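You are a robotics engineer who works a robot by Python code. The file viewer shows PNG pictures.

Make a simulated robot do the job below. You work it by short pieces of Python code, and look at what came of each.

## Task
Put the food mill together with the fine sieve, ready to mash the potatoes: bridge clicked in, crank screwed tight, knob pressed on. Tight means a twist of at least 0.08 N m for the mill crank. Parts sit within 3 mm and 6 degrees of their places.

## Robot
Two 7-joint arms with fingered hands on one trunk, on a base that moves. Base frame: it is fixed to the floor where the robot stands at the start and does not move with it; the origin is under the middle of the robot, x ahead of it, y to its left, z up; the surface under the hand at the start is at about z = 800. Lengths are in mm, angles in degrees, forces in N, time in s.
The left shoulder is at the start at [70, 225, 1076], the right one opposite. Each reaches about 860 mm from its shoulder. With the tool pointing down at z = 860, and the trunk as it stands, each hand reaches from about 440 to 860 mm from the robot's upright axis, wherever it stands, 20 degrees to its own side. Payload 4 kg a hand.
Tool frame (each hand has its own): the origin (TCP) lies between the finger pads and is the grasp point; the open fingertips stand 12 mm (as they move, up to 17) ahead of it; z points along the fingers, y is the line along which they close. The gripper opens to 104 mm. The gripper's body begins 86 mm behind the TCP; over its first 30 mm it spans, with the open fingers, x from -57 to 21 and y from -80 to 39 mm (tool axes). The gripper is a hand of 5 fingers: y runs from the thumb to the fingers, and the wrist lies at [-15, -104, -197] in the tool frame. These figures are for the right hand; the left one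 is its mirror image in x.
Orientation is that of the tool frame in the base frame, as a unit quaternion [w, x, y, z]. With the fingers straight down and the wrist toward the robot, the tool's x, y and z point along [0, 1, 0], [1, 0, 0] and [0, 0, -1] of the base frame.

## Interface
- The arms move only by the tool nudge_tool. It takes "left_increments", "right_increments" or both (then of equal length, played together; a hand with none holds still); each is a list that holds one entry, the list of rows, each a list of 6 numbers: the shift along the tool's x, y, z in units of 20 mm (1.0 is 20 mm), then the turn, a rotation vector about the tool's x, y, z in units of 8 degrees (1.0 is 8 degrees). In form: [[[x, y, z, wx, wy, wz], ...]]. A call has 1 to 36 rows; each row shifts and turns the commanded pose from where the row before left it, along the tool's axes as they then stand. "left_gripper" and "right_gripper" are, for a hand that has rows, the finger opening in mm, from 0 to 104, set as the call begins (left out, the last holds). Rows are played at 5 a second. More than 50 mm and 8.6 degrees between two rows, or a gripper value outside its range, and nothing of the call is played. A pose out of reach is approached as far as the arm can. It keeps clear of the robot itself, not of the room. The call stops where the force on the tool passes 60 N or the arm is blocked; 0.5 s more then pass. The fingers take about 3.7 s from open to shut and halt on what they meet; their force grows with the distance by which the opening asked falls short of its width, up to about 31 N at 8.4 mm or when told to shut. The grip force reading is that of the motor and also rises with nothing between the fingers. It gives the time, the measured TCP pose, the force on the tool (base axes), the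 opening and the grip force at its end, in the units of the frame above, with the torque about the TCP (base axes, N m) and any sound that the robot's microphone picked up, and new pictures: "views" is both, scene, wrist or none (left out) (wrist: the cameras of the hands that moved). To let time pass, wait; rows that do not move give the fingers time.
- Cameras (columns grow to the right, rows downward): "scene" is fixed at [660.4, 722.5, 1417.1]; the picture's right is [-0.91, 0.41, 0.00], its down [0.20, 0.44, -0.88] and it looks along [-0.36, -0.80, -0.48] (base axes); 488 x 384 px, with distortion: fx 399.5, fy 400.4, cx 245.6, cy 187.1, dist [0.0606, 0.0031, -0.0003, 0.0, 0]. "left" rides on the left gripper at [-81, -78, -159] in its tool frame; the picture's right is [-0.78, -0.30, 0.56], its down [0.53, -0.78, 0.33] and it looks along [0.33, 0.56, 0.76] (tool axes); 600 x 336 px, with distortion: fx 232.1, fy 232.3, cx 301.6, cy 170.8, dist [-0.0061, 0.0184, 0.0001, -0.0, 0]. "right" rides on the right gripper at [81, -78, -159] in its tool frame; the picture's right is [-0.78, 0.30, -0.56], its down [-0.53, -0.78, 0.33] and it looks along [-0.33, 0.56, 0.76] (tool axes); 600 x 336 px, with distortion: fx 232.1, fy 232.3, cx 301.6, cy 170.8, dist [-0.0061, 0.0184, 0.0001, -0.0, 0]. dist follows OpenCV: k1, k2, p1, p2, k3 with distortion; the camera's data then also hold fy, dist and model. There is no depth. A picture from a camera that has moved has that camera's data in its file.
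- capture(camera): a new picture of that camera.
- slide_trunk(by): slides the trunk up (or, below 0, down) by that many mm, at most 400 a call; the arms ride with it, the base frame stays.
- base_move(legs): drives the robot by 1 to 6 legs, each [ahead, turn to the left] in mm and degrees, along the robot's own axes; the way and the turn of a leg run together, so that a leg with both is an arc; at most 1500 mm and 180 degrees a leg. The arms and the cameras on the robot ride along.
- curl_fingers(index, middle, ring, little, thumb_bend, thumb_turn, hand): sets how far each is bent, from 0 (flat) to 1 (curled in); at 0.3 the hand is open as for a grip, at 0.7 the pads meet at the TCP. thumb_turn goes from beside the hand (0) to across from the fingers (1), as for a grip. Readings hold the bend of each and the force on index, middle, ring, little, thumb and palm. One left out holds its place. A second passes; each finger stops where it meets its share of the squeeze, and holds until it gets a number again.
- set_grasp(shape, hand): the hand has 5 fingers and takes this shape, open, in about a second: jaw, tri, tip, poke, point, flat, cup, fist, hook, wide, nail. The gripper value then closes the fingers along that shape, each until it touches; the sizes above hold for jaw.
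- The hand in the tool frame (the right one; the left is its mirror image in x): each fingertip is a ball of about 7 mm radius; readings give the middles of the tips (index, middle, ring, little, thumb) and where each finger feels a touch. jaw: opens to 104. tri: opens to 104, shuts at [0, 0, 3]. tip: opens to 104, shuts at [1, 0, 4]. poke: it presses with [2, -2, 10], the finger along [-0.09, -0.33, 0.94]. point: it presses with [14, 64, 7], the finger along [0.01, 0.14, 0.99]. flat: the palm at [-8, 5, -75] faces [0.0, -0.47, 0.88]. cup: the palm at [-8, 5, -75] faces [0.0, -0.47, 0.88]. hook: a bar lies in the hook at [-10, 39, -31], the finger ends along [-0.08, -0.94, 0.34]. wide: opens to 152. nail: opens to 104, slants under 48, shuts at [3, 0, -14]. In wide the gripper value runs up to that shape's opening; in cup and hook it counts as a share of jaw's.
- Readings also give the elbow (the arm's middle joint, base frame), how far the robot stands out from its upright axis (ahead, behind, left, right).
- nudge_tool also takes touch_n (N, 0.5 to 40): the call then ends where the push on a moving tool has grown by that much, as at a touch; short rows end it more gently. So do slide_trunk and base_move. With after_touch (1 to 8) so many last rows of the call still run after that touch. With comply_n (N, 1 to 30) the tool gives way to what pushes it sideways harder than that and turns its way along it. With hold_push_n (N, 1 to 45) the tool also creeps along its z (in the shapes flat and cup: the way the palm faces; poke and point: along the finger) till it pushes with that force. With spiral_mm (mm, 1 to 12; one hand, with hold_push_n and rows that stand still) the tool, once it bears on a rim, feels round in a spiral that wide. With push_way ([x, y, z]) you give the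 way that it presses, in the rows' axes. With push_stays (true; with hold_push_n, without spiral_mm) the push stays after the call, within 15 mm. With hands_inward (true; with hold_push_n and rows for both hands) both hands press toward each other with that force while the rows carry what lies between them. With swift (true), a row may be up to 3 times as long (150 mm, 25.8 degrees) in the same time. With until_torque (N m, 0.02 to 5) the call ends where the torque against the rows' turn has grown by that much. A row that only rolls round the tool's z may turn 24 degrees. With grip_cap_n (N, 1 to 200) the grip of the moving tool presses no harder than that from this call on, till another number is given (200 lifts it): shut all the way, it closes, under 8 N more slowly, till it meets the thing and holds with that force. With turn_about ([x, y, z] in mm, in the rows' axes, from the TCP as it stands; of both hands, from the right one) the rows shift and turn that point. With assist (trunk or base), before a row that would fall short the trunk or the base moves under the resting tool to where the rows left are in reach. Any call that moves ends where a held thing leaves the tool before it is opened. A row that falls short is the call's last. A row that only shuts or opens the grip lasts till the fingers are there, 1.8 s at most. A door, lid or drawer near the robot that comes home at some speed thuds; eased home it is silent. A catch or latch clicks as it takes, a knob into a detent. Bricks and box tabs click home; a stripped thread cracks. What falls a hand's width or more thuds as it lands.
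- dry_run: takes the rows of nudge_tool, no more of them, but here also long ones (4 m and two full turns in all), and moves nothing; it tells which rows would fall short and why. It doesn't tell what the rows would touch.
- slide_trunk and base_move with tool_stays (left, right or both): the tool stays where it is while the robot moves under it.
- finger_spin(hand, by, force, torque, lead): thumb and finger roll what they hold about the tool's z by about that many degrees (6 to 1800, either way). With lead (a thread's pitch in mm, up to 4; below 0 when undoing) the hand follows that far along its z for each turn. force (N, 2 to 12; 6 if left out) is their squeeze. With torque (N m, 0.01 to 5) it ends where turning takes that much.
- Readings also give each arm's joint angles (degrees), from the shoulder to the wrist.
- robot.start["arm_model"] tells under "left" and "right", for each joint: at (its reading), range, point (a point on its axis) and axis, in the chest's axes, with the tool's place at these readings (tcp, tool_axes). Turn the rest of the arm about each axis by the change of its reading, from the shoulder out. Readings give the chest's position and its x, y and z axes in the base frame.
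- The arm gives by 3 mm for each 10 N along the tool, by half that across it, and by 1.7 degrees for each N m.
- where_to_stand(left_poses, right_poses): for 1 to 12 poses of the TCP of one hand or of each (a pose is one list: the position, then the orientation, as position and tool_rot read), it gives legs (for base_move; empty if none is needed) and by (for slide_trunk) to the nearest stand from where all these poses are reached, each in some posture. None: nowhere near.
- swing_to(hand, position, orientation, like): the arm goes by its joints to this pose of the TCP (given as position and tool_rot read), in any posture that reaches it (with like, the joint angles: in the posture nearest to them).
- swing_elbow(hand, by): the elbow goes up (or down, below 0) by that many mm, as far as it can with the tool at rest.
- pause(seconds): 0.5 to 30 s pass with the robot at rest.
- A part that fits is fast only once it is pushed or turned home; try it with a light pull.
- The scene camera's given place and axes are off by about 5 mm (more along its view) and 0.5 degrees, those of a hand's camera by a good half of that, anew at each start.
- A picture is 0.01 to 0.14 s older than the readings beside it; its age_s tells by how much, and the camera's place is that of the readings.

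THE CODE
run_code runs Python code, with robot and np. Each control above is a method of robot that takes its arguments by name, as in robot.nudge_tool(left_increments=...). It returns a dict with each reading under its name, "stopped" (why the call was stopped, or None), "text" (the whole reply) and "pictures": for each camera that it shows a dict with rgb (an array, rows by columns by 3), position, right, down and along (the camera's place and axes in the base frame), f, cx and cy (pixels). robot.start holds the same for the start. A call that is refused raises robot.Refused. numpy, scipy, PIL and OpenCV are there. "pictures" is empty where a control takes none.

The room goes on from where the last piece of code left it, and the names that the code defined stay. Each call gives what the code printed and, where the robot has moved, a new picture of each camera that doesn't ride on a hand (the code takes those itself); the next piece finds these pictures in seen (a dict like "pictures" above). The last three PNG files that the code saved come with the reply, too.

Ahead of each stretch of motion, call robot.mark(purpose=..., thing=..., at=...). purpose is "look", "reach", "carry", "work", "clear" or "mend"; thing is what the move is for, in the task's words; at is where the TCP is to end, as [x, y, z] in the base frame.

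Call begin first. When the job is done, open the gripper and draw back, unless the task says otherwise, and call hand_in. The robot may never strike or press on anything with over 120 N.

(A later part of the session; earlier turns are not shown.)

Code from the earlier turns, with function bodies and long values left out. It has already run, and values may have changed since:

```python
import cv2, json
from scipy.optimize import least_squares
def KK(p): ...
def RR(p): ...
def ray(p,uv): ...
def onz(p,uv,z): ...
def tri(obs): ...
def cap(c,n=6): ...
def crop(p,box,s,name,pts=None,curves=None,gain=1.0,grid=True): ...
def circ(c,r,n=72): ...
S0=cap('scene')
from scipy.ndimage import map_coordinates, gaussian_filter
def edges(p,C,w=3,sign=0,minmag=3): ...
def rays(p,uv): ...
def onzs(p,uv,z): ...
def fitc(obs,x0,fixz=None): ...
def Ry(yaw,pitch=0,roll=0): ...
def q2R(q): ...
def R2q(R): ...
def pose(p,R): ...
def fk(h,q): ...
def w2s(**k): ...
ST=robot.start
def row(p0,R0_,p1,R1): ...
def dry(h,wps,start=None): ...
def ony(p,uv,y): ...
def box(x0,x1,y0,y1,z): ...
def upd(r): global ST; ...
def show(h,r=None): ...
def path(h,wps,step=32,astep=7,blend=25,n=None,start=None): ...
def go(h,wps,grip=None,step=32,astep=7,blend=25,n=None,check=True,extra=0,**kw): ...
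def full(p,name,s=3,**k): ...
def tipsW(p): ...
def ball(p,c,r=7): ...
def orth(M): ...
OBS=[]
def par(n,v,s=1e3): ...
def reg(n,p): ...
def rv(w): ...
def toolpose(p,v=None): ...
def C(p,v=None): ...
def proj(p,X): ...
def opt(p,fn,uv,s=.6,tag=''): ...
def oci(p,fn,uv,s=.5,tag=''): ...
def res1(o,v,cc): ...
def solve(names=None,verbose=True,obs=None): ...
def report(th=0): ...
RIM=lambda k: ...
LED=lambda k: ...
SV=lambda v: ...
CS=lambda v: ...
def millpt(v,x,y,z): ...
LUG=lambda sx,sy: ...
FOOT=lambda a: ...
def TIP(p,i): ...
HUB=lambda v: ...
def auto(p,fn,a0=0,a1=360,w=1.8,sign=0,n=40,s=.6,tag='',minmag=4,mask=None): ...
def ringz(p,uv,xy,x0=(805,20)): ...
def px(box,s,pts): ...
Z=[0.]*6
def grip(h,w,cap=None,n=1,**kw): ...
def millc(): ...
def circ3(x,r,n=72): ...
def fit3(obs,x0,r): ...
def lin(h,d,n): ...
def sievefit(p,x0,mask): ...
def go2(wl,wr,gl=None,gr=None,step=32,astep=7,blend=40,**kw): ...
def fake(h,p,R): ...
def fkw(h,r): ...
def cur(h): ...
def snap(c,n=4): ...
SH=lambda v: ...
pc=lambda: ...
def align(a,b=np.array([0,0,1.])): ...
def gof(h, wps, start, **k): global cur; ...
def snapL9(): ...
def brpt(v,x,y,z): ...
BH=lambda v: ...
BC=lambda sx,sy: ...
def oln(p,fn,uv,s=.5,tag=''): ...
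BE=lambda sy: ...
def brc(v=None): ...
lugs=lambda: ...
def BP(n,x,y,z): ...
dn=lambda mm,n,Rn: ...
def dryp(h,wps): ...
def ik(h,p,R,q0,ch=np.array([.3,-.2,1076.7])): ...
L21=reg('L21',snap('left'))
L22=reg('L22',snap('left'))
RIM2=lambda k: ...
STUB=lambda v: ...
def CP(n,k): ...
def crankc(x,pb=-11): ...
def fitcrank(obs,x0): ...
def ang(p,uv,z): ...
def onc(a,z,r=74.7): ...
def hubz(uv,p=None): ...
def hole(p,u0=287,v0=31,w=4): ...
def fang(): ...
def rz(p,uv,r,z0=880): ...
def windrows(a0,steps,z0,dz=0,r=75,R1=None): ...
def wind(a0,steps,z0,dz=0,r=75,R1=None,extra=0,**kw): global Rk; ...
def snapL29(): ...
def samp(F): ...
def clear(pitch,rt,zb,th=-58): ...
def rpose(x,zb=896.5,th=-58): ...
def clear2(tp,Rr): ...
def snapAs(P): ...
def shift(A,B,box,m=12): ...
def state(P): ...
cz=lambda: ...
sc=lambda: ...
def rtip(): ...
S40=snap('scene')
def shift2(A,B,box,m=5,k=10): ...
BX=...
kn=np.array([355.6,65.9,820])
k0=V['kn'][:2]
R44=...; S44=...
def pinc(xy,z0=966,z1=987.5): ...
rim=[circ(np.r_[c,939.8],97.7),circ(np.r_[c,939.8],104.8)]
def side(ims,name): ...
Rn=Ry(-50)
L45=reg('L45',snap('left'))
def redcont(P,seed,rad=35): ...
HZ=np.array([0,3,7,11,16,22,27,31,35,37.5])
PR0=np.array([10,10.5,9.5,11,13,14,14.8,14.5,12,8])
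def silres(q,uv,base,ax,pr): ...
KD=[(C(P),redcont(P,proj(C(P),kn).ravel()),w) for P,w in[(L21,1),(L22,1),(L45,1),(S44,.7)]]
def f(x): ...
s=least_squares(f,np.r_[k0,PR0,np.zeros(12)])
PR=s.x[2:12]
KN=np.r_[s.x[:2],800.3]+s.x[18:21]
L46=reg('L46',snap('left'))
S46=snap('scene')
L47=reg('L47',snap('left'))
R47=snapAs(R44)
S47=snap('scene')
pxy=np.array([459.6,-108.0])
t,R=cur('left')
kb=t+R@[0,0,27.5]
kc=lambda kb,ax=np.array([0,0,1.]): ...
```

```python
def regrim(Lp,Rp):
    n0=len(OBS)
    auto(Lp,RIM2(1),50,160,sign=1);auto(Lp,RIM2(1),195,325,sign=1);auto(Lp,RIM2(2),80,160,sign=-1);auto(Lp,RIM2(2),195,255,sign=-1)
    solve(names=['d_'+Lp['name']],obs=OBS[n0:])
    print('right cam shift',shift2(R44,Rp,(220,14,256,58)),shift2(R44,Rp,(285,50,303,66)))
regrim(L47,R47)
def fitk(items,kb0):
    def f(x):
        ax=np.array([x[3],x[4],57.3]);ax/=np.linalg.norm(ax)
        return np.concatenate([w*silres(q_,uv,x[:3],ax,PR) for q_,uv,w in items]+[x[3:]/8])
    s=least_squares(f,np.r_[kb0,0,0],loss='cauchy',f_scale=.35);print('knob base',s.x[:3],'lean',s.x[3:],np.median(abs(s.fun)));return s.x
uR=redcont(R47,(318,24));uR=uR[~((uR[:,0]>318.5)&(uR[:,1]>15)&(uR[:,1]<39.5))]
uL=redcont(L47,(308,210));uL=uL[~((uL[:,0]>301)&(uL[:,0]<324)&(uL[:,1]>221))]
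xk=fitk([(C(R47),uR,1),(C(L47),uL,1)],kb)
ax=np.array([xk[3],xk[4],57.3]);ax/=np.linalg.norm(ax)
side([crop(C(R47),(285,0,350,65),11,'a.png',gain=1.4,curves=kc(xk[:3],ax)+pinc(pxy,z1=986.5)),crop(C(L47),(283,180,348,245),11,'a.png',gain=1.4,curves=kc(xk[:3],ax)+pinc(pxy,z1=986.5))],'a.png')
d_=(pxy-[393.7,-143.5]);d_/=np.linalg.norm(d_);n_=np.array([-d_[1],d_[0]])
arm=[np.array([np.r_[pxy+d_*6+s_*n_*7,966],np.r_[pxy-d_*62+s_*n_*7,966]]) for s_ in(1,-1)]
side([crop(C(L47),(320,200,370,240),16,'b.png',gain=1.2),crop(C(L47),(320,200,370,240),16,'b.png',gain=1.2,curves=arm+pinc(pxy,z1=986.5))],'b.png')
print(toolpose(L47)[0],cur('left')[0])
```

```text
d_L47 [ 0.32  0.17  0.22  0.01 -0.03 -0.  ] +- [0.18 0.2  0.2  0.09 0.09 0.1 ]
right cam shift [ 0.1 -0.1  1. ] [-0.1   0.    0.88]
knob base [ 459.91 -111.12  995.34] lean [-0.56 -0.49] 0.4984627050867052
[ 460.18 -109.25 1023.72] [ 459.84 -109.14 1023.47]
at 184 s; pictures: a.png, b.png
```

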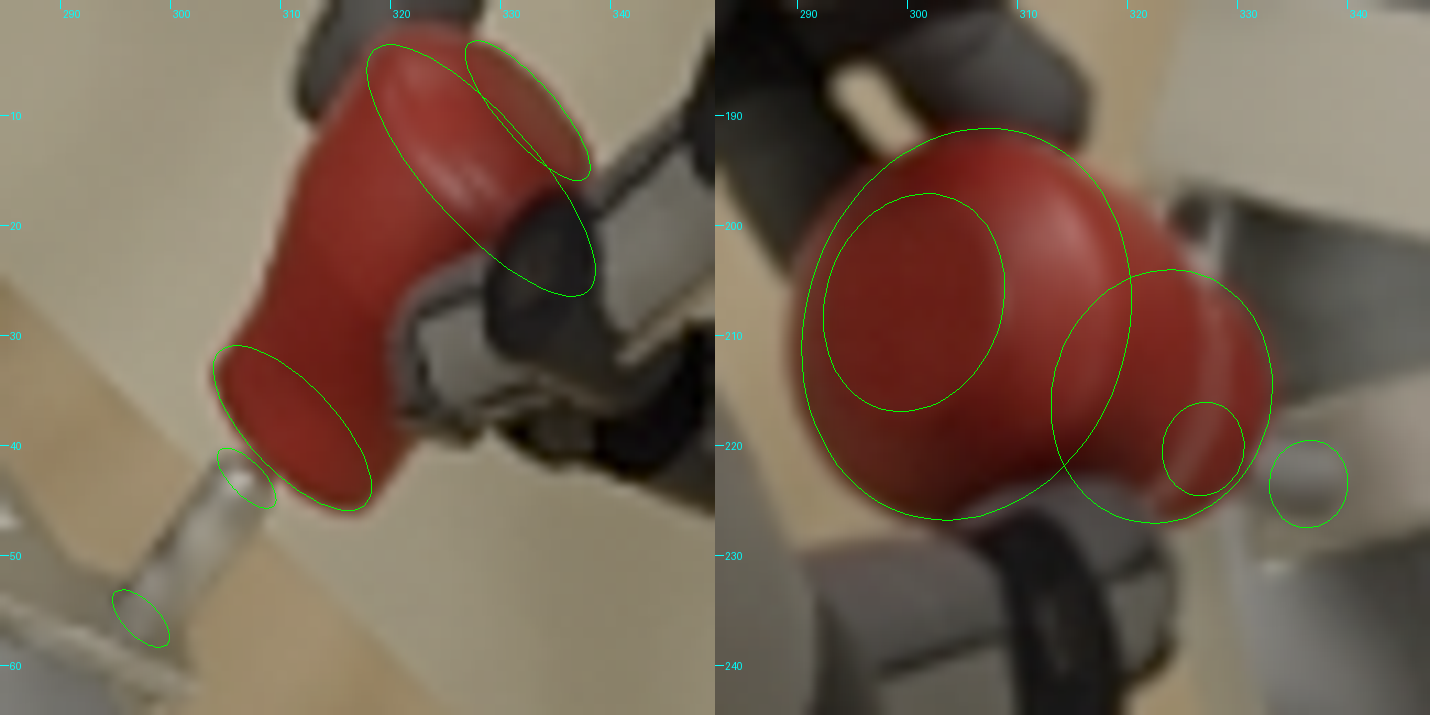

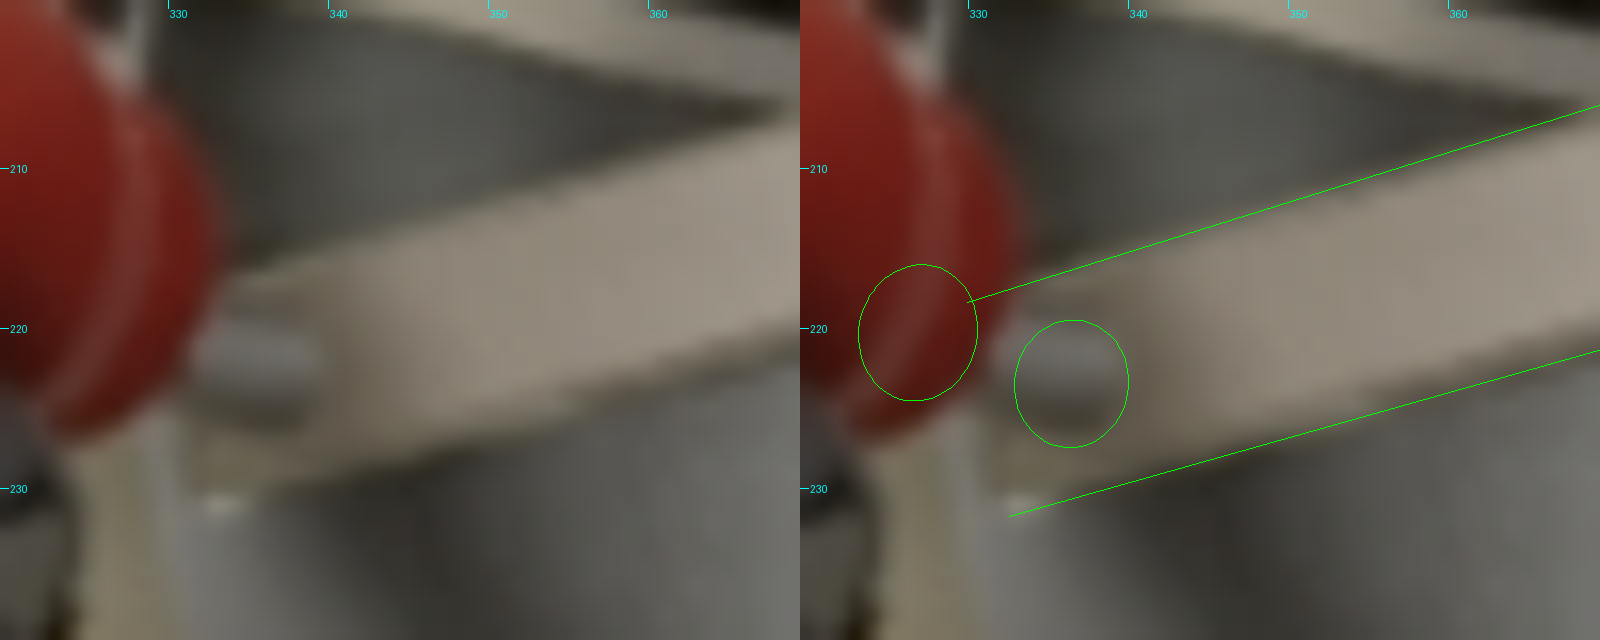

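```python
upd(robot.nudge_tool(left_increments=[lin('left',np.array([-.2,2.8,-6.3]),2)]));show('left')
def meas(nm,kb0):
    Lp=reg('L'+nm,snap('left'));Rp=snapAs(R44);regrim(Lp,Rp)
    o=(proj(C(Rp),kb0)-proj(C(Rp),xk[:3])).ravel()
    a=redcont(Rp,np.array([318,24])+o);b=a-o;a=a[~((b[:,0]>318)&(b[:,1]>14.5)&(b[:,1]<40))]
    u=redcont(Lp,(308,210));u=u[~((u[:,0]>301)&(u[:,0]<324)&(u[:,1]>221))]
    x=fitk([(C(Rp),a,1),(C(Lp),u,1)],kb0);ax=np.array([x[3],x[4],57.3]);ax/=np.linalg.norm(ax)
    side([crop(C(Rp),(278,5,343,70),11,'a.png',gain=1.4,curves=kc(x[:3],ax)+pinc(pxy,z1=986.5)),crop(C(Lp),(283,180,348,245),11,'a.png',gain=1.4,curves=kc(x[:3],ax)+pinc(pxy,z1=986.5)+arm)],'a.png')
    return Lp,Rp,x
L48,R48,x48=meas('48',np.array([459.7,-108.3,989]))
```

```text
left t 184.5 stop None pos [460.1, -105.0, 1017.6] yaw -50.1 z [-0.001, 0.008, -1.0] F [-0.1, -0.2, 0.1] T [0.01, -0.02, 0.02] w 21.0 gf 20.0 [9.5, 9.6, 0.1, 0.1, 18.4, 0.1]
   tips [[-8.2, 18.1, 4.6], [8.7, 16.6, 3.7], [24.2, -4.3, -65.8], [38.0, -4.9, -70.7], [0.1, -19.4, 3.2]] q [101.6, 15.3, -90.2, 105.8, -104.4, 62.9, -133.2]
   extra {'left_touch': [[-7.2, 14.8, 2.8], [6.8, 13.0, 2.8], None, None, [-1.6, -13.8, 2.8]], "left joints allow a turn about the tool's z of": [20.0, -120.0]}
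d_L48 [ 0.38 -0.96 -0.18 -0.07 -0.07  0.06] +- [0.21 0.26 0.21 0.1  0.09 0.1 ]
right cam shift [ 0.1 -0.1  1. ] [-0.1   0.    0.83]
knob base [ 459.7  -107.54  988.79] lean [-1.88 -0.63] 0.3802799681794244
at 185 s; pictures: scene, a.png
```

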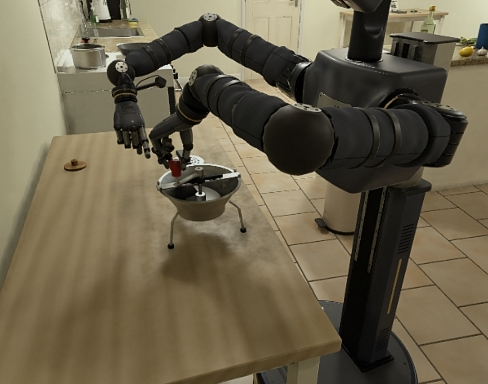

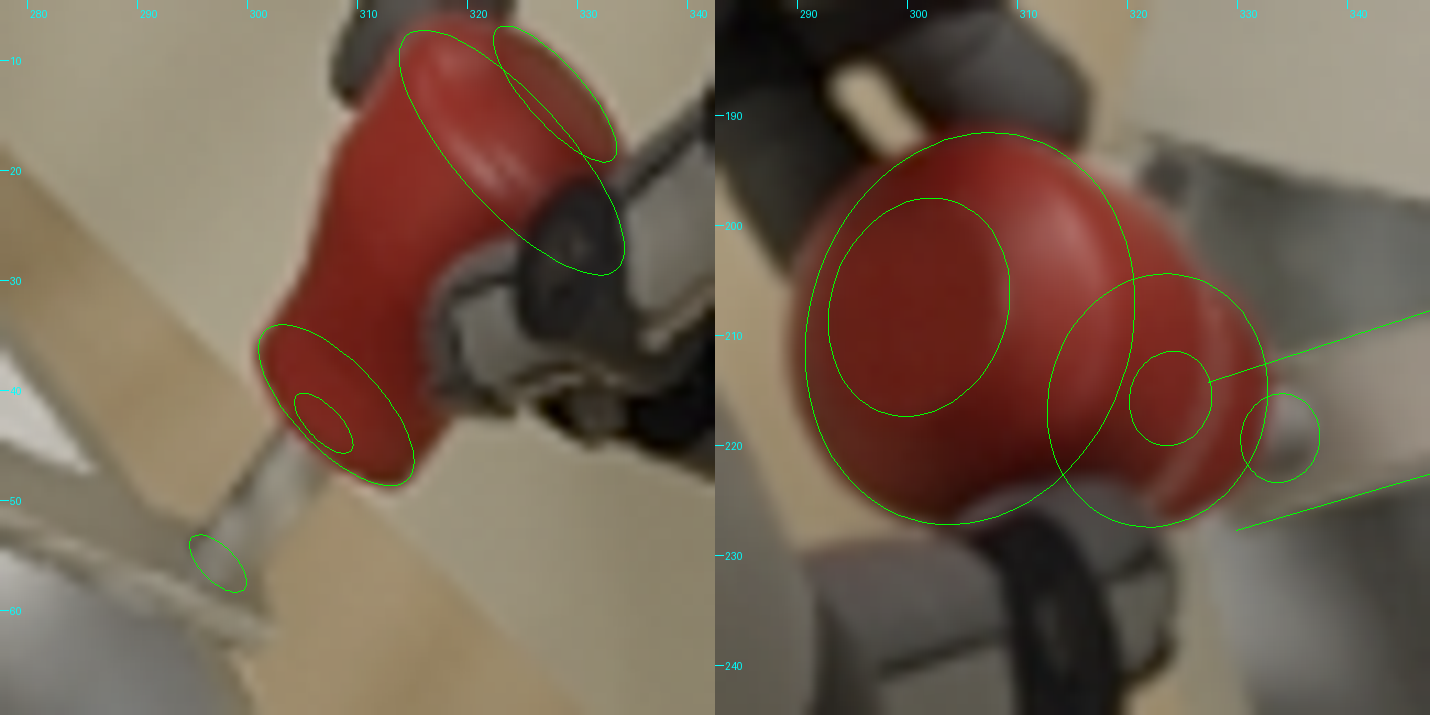

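```python
robot.mark(purpose='work',thing='knob',at=[460,-106.5,994])
rows=lin('left',[.1,-.4,-2],1)+lin('left',[0,0,-21],7)
r=upd(robot.nudge_tool(left_increments=[rows],touch_n=4));show('left');print(r.get('heard'))
t,R=cur('left')
L49,R49,x49=meas('49',x48[:3]+[0,0,t[2]-1017.3]);S49=snap('scene')
print({k:shift2(S40,S49,b).round(2).tolist() for k,b in BX.items()})
```

```text
left t 186.6 stop None pos [459.2, -106.7, 995.2] yaw -50.1 z [0.002, 0.007, -1.0] F [0.3, 0.6, 2.0] T [0.0, -0.02, -0.03] w 21.0 gf 19.5 [9.8, 11.2, 0.0, 0.0, 19.0, 0.0]
   tips [[-9.2, 17.6, 3.8], [8.4, 17.5, 3.9], [24.2, -4.3, -65.8], [38.0, -4.9, -70.7], [1.5, -19.5, 2.6]] q [99.6, 15.1, -91.9, 106.3, -107.6, 61.5, -132.0]
   extra {'left_touch': [[-7.1, 13.8, 3.2], [5.3, 14.0, 3.5], None, None, [-0.2, -13.9, 2.5]], "left joints allow a turn about the tool's z of": [20.0, -130.0]}
None
d_L49 [ 0.41 -0.13  0.21 -0.01 -0.01  0.02] +- [0.15 0.17 0.18 0.09 0.09 0.1 ]
right cam shift [0.2  0.   0.99] [3.1  3.1  0.34]
knob base [ 460.01 -108.46  967.1 ] lean [-1.04 -0.54] 0.3753185648270247
{'foot27': [0.0, 0.0, 0.99], 'foot147': [0.0, 0.0, 1.0], 'rimL': [0.0, -0.1, 0.85], 'rimF': [-0.1, -0.2, 0.59], 'knob': [-5.0, 1.9, 0.65], 'handle': [5.0, -5.0, 0.49]}
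at 187 s; pictures: scene, a.png
```

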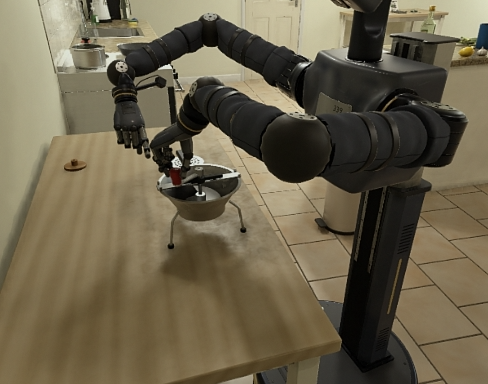

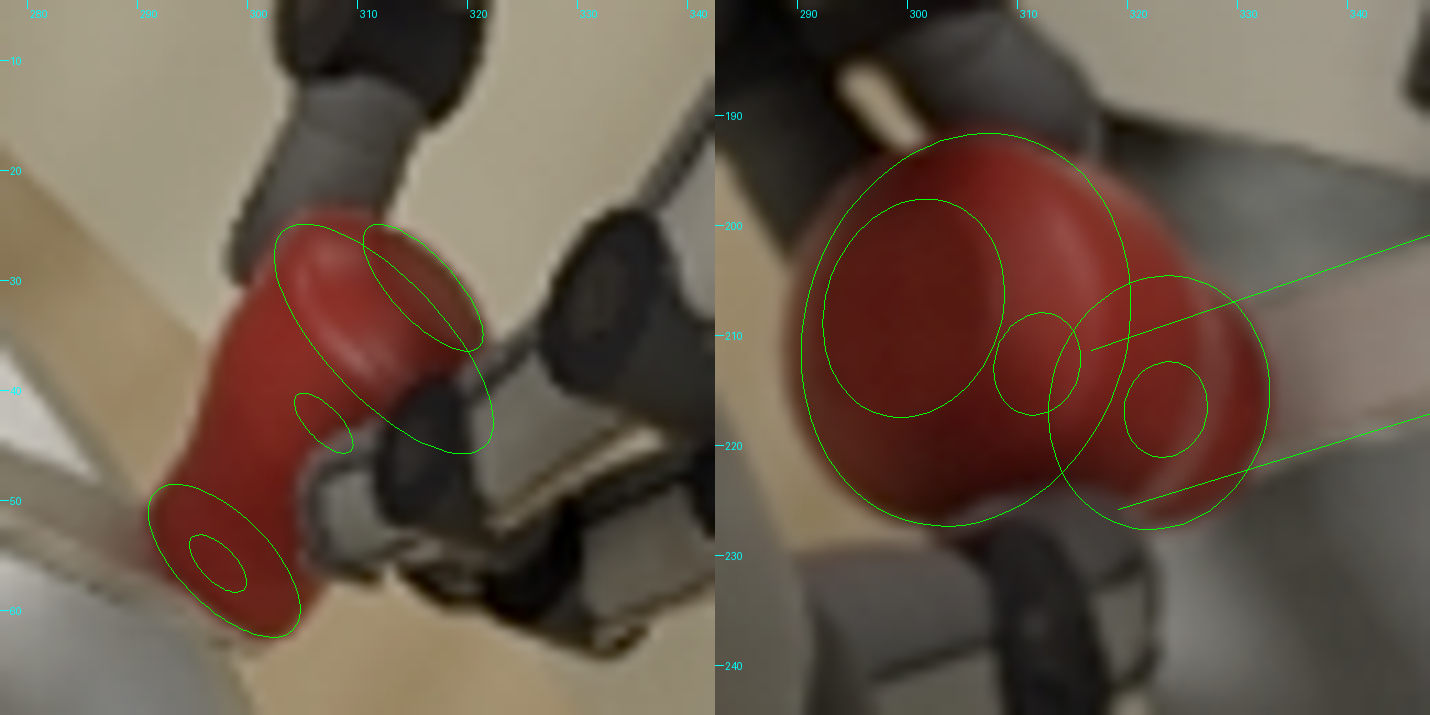

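```python
r=upd(robot.nudge_tool(left_increments=[lin('left',[0,0,-8],8)],touch_n=12));show('left');print(r.get('heard'))
L50,R50,x50=meas('50',x49[:3]+[0,0,-1]);S50=snap('scene')
print({k:shift2(S40,S50,b).round(2).tolist() for k,b in BX.items()})
```

```text
left t 188.6 stop None pos [461.2, -105.9, 991.8] yaw -49.9 z [0.003, 0.003, -1.0] F [4.1, 2.1, 10.3] T [-0.01, 0.0, 0.0] w 21.2 gf 20.4 [10.7, 10.4, 0.0, 0.0, 20.0, 0.1]
   tips [[-9.2, 17.6, 3.8], [8.4, 17.5, 3.9], [24.2, -4.3, -65.8], [38.0, -4.9, -70.7], [0.9, -17.7, 3.2]] q [99.2, 15.2, -92.3, 106.4, -108.4, 61.1, -131.6]
   extra {'left_touch': [[-8.4, 14.6, 3.0], [7.1, 13.8, 3.0], None, None, [0.4, -13.8, 1.7]], "left joints allow a turn about the tool's z of": [20.0, -130.0], 'heard': 'snap'}
snap
d_L50 [ 0.52 -0.29  0.43 -0.05 -0.02  0.04] +- [0.18 0.19 0.19 0.09 0.09 0.1 ]
right cam shift [0.6  0.6  0.98] [2.5 5.  0.3]
knob base [ 459.82 -107.68  964.47] lean [ 1.86 -1.76] 0.755524018317101
{'foot27': [0.0, 0.0, 0.98], 'foot147': [0.0, 0.0, 1.0], 'rimL': [0.0, -0.1, 0.85], 'rimF': [0.0, -0.3, 0.56], 'knob': [-5.0, 1.0, 0.64], 'handle': [5.0, -5.0, 0.48]}
at 189 s; pictures: scene, a.png
```

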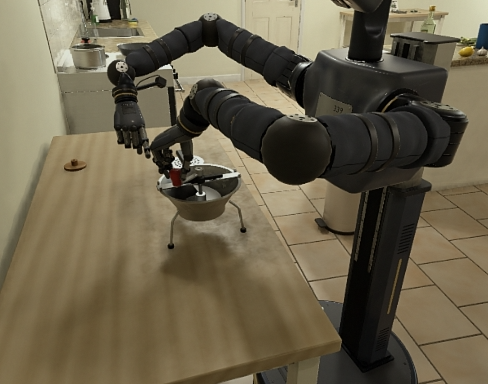

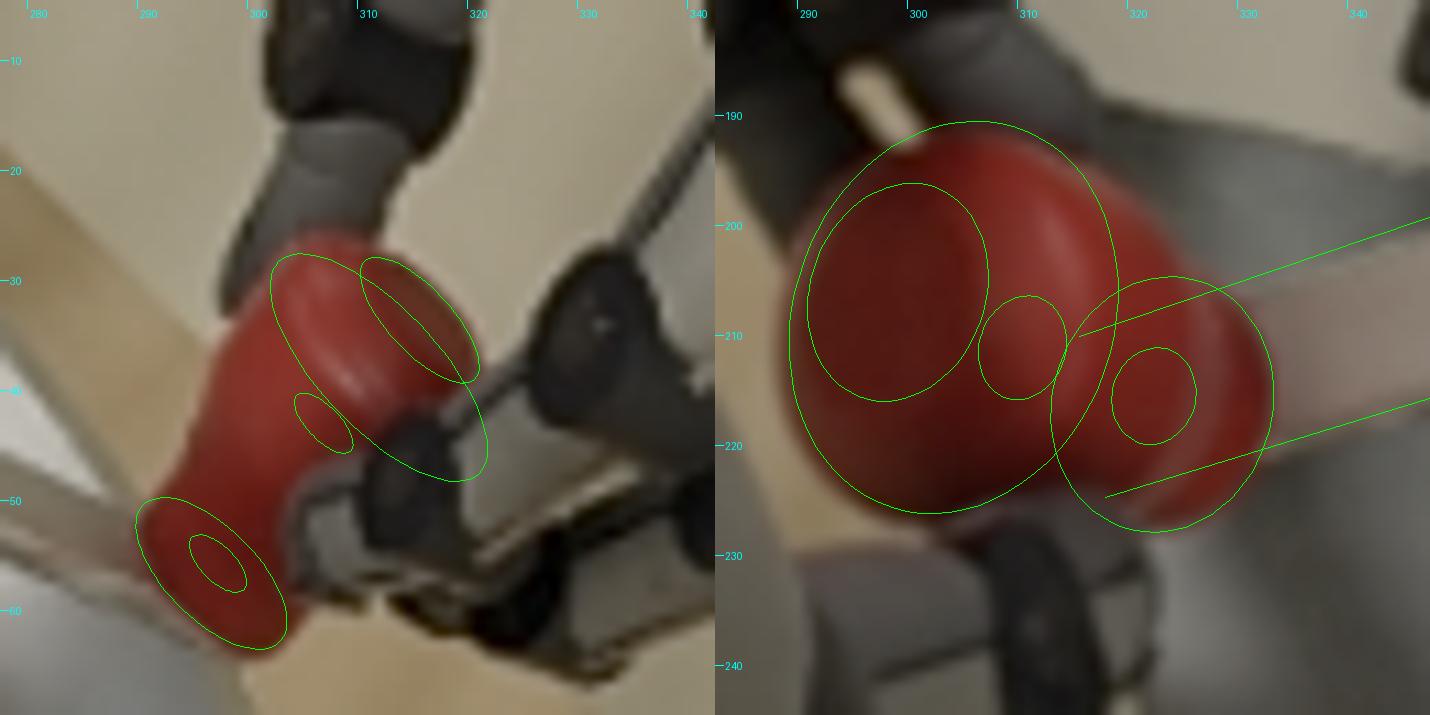

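```python
robot.mark(purpose='work',thing='knob',at=[460,-106.5,996])
r=upd(robot.nudge_tool(left_increments=[lin('left',[0,0,6],3)+[Z]*2]));show('left');print(r.get('heard'))
Fz=ST['left_mean force'][2]
if Fz>-1.8:
    dz=float(np.clip((Fz+2.6)/1.2,1,4.5))
    r=upd(robot.nudge_tool(left_increments=[lin('left',[0,0,dz],3)+[Z]*3]));show('left');print(dz,r.get('heard'))
L51,R51,x51=meas('51',x49[:3]);S51=snap('scene')
print({k:shift2(S40,S51,b).round(2).tolist() for k,b in BX.items()})
```

```text
left t 189.7 stop None pos [460.3, -107.4, 993.0] yaw -50.0 z [-0.001, 0.008, -1.0] F [0.6, 0.9, 2.4] T [0.01, 0.03, -0.08] w 20.6 gf 20.1 [10.9, 8.1, 0.0, 0.0, 20.8, 0.0]
   tips [[-9.2, 17.6, 3.8], [10.0, 17.4, 4.0], [24.2, -4.3, -65.8], [38.0, -4.9, -70.7], [0.3, -19.3, 3.4]] q [99.4, 15.2, -92.1, 106.4, -107.7, 61.4, -132.0]
   extra {'left_mean force': [1.18, 1.34, 2.64], 'left_touch': [[-8.1, 13.8, 4.0], [8.1, 12.2, 3.4], None, None, [-0.6, -13.8, 1.7]], 'right_mean force': [0.08, 0.2, -0.08], "left joints allow a turn about the tool's z of": [20.0, -130.0]}
None
left t 191.0 stop None pos [459.7, -105.6, 995.7] yaw -50.0 z [-0.001, 0.008, -1.0] F [-1.3, 0.4, -2.4] T [0.02, 0.0, -0.07] w 20.5 gf 19.6 [11.0, 7.5, 0.0, 0.1, 19.8, 0.1]
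   tips [[-9.2, 17.6, 3.8], [9.3, 15.9, 3.7], [24.2, -4.3, -65.8], [38.0, -4.9, -70.7], [-1.9, -19.2, 2.9]] q [99.7, 15.2, -91.8, 106.4, -107.3, 61.6, -132.1]
   extra {'left_mean force': [-0.87, -0.03, -1.74], 'left_touch': [[-8.0, 13.9, 2.7], [8.0, 11.3, 2.8], None, None, [-1.5, -13.8, 1.5]], 'right_mean force': [0.06, 0.09, 0.29], "left joints allow a turn about the tool's z of": [20.0, -120.0]}
4.366666666666667 None
d_L51 [ 0.19 -0.83  0.01 -0.06 -0.03  0.05] +- [0.18 0.21 0.19 0.1  0.09 0.1 ]
right cam shift [-0.5   0.1   0.97] [2.6  2.1  0.36]
knob base [ 458.16 -107.71  968.07] lean [-0.28 -2.32] 0.4370219134930582
{'foot27': [0.0, 0.0, 0.98], 'foot147': [0.0, 0.0, 1.0], 'rimL': [0.0, -0.1, 0.85], 'rimF': [-0.3, -0.1, 0.64], 'knob': [-5.0, 2.4, 0.65], 'handle': [5.0, -5.0, 0.43]}
at 191 s; pictures: scene, a.png
```

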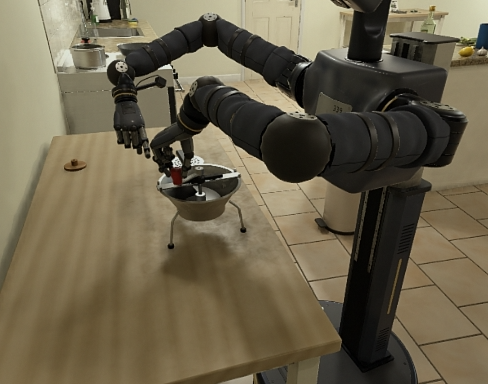

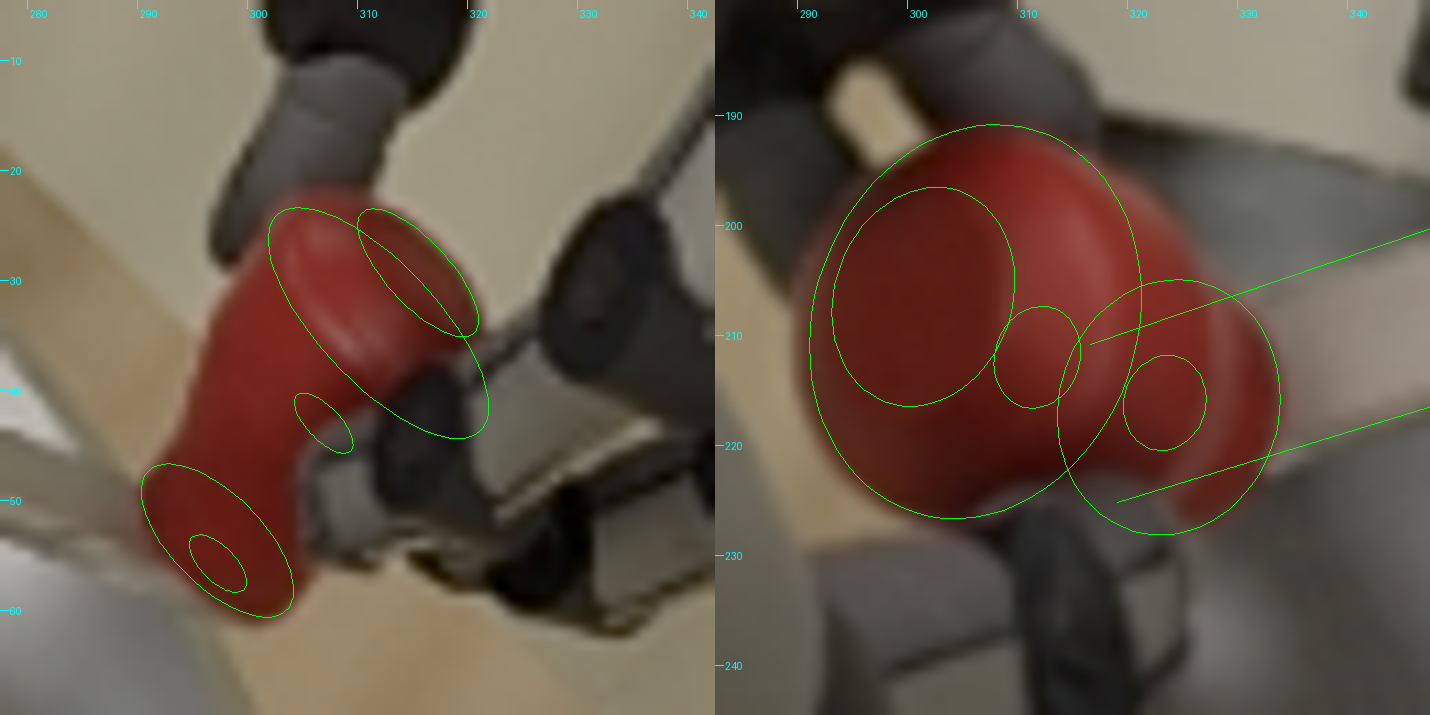

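```python
print('arm moved',shift2(R50,R51,(268,40,286,58)))
robot.mark(purpose='clear',thing='knob',at=[470,110,1080])
grip('left',42)
t,R=cur('left')
go2([(t+[0,0,60],Rn),((470,110,1080),Ry(-40))],[((525,-420,1030),Ry(80,-5))],gl=80,gr=90,step=24,blend=30)
L52=reg('L52',snap('left'));R52=reg('R52',snap('right'));S52=snap('scene')
print({k:shift2(S40,S52,b).round(2).tolist() for k,b in BX.items()})
crop(C(L52),(0,0,600,336),2,'a.png');crop(C(R52),(0,0,600,336),2,'b.png');crop(C(S52),(140,135,270,260),8,'c.png',gain=1.3)
```

```text
arm moved [-1.9  -2.9   0.95]
left t 192.5 stop None pos [460.4, -105.5, 997.0] yaw -50.0 z [-0.002, 0.01, -1.0] F [0.9, -0.9, 0.3] T [-0.01, 0.03, 0.0] w 40.6 gf 0.0 [0.0, 0.1, 0.1, 0.0, 0.0, 0.0]
   tips [[-8.7, 28.4, 4.9], [9.0, 28.5, 4.0], [25.1, -6.7, -56.6], [37.0, -9.1, -62.4], [-0.2, -29.0, 2.1]] q [99.7, 15.2, -91.8, 106.3, -107.3, 61.7, -132.1]
   extra {'left_mean force': [-0.28, 0.08, -0.63], 'right_mean force': [-0.02, -0.17, -0.14], "left joints allow a turn about the tool's z of": [20.0, -120.0]}
left t 195.8 stop None pos [469.5, 108.0, 1079.5] yaw -40.1 z [0.009, -0.009, -1.0] F [0.2, -0.6, 0.4] T [0.01, 0.0, 0.04] w 81.7 gf 0.0 [0.0, 0.0, 0.0, 0.0, 0.0, 0.0]
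   tips [[-8.3, 47.5, 3.7], [8.5, 47.2, 4.6], [24.7, -6.1, -55.2], [37.2, -8.1, -61.6], [-0.1, -47.9, 2.5]] q [106.4, 51.4, -84.4, 120.4, -91.3, 68.3, -146.8]
   extra {"left joints allow a turn about the tool's z of": [10.0, -350.0], "right joints allow a turn about the tool's z of": [250.0, -80.0]}
right t 195.8 stop None pos [525.5, -421.3, 1031.6] yaw 79.9 z [0.018, 0.085, -0.996] F [-0.3, -0.4, -0.5] T [0.01, -0.02, -0.02] w 90.7 gf 0.0 [0.1, 0.0, 0.1, 0.0, 0.1, 0.1]
   tips [[8.5, 52.3, 4.3], [-8.6, 52.0, 4.5], [-25.3, -7.2, -56.7], [-36.8, -8.2, -62.4], [0.2, -53.3, 3.0]] q [-50.3, 119.0, 38.7, 67.5, 155.0, -80.5, -89.3]
   extra {"left joints allow a turn about the tool's z of": [10.0, -350.0], "right joints allow a turn about the tool's z of": [250.0, -80.0]}
{'foot27': [0.0, -0.1, 0.98], 'foot147': [0.0, 0.0, 1.0], 'rimL': [0.0, -0.2, 0.7], 'rimF': [-0.2, -0.1, 0.61], 'knob': [-4.1, 2.4, 0.56], 'handle': [-3.8, 3.2, 0.39]}
at 196 s; pictures: scene, a.png, b.png, c.png
```

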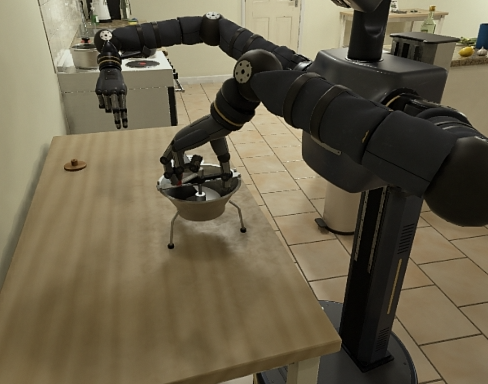

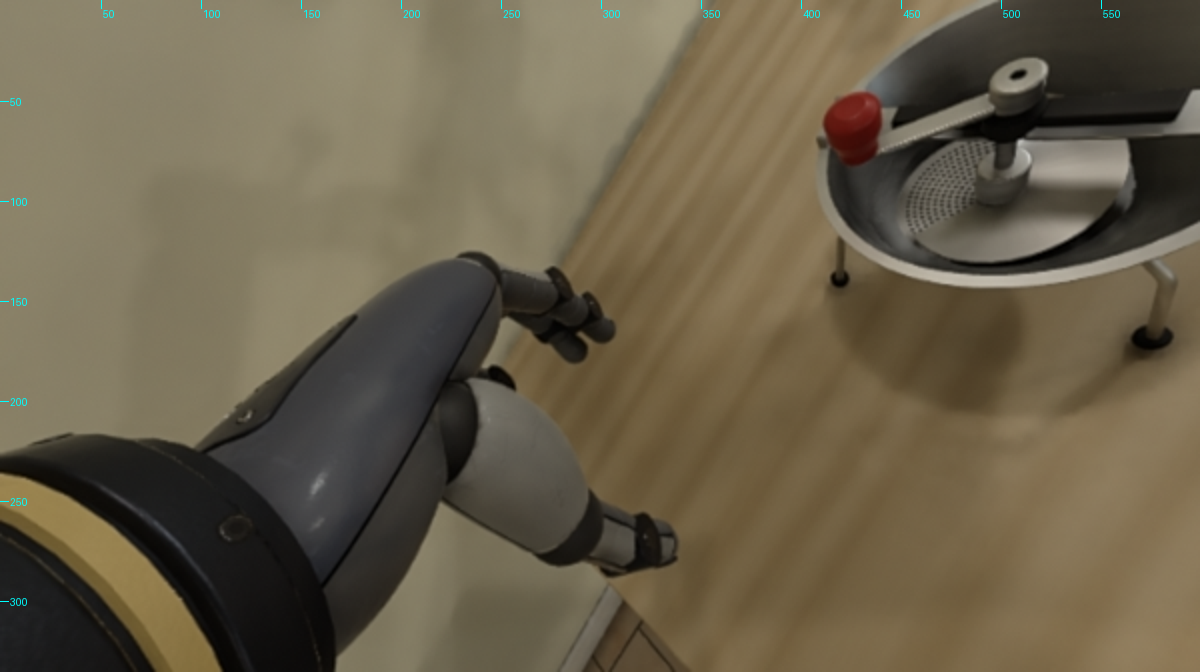

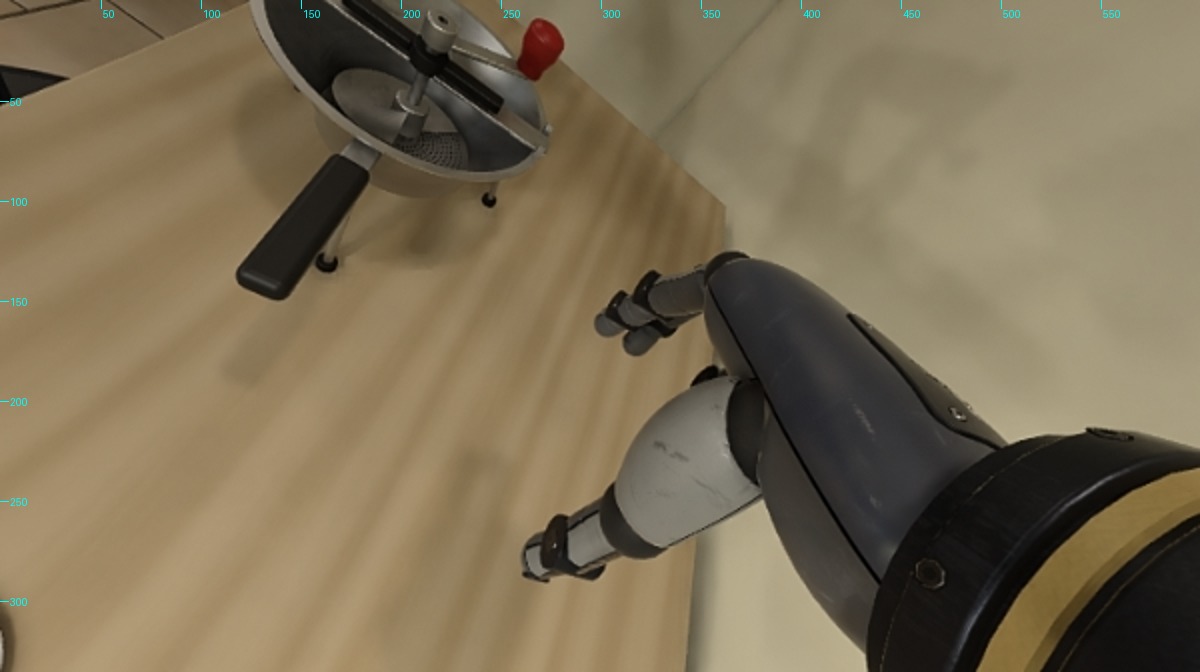

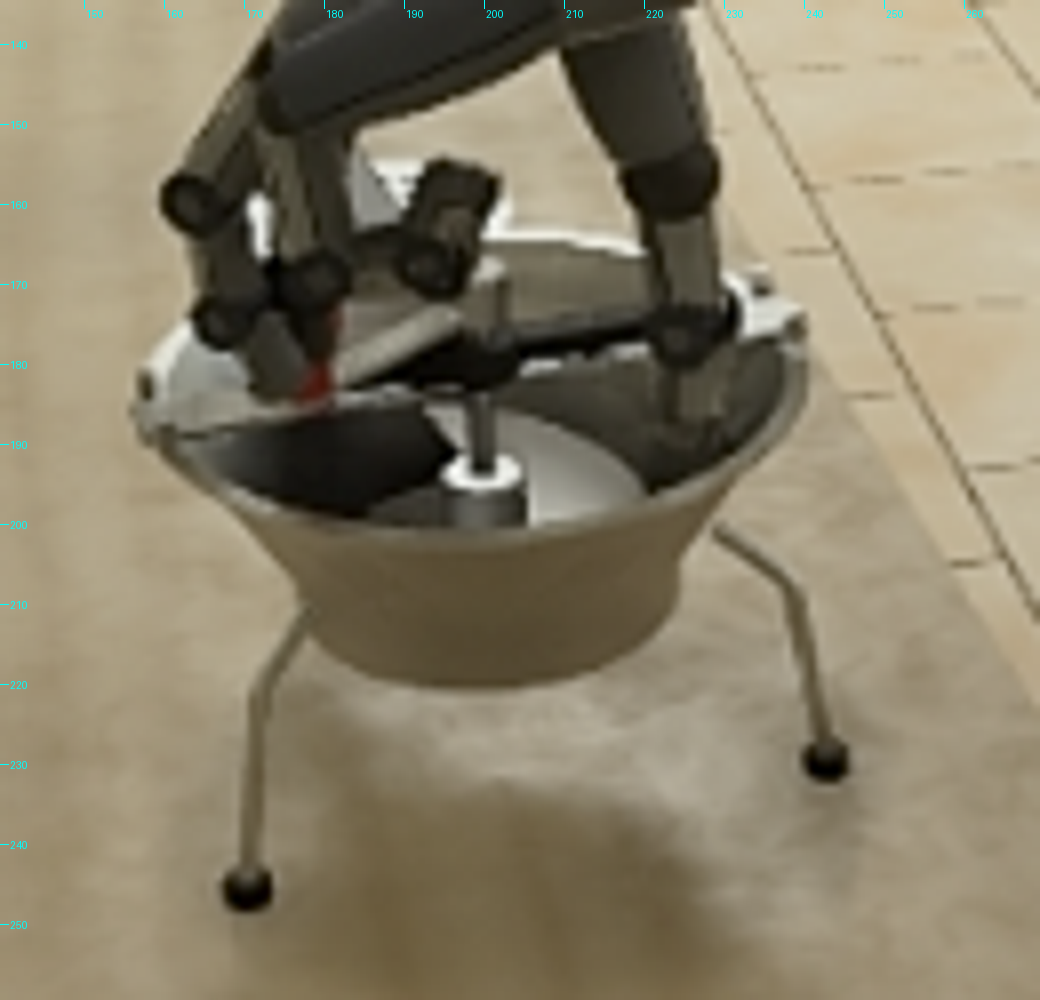

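```python
n0=len(OBS)
auto(L52,RIM2(1),40,140,sign=1);auto(L52,RIM2(1),285,330,sign=1);auto(L52,RIM2(2),60,140,sign=-1);auto(R52,RIM2(1),205,345,sign=1)
solve(names=['d_L52','d_R52'],obs=OBS[n0:])
x=fitk([(C(R52),redcont(R52,(270,24)),1),(C(L52),redcont(L52,(426,63)),1)],np.array([459.7,-108,966.4]))
print('hub top',tri([(C(L52),(508.8,37)),(C(R52),(221,9.3))]))
cvs=kc(x[:3])+rim+[circ(np.array([393.7,-143.5,976.9]),10)]
side([crop(C(L52),(400,10,600,150),4,'a.png',curves=cvs,gain=1.3),crop(C(R52),(160,0,295,100),6,'a.png',curves=cvs,gain=1.5)],'a.png')
side([crop(S0,(0,100,400,384),2,'b.png'),crop(S52,(0,100,400,384),2,'b.png')],'b.png')
```

```text
d_L52 [-0.13 -0.05 -0.04  0.04  0.02 -0.03] +- [0.32 0.21 0.36 0.06 0.09 0.07]
d_R52 [ 0.29  0.02  0.01  0.   -0.02 -0.1 ] +- [0.36 0.35 0.35 0.08 0.09 0.07]
knob base [ 459.59 -108.11  966.07] lean [-0.24  0.74] 0.17228157456866236
hub top (array([ 393.34, -142.98,  977.09]), [0.15238693653507282, 0.15238693653499727])
at 196 s; pictures: a.png, b.png
```

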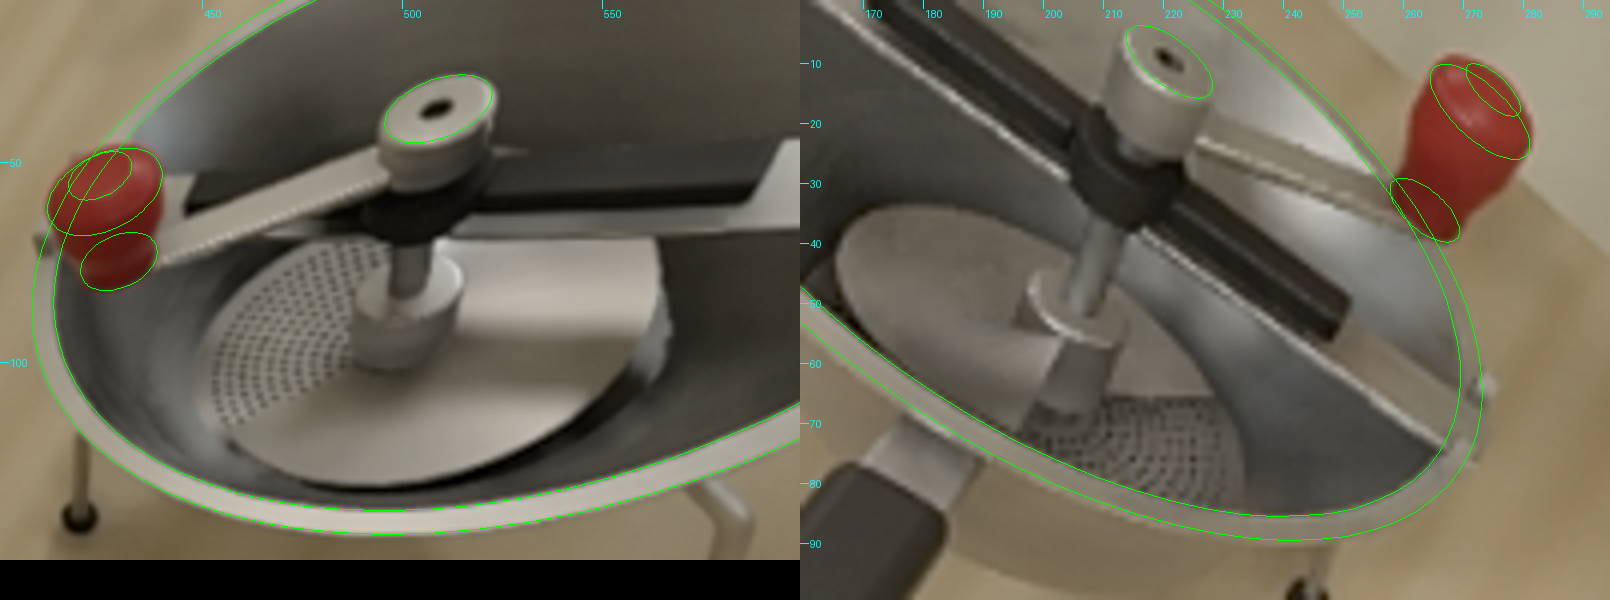

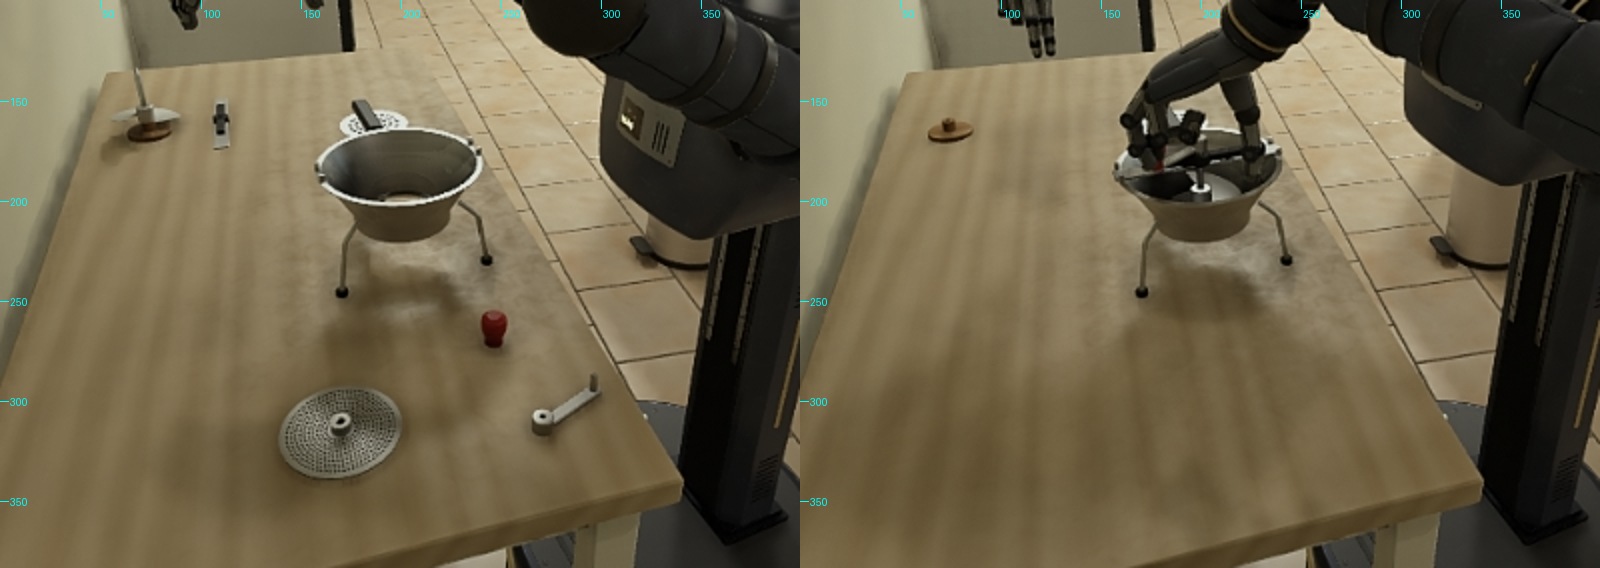

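Request:
hand_in()

```text
Handed in.
```

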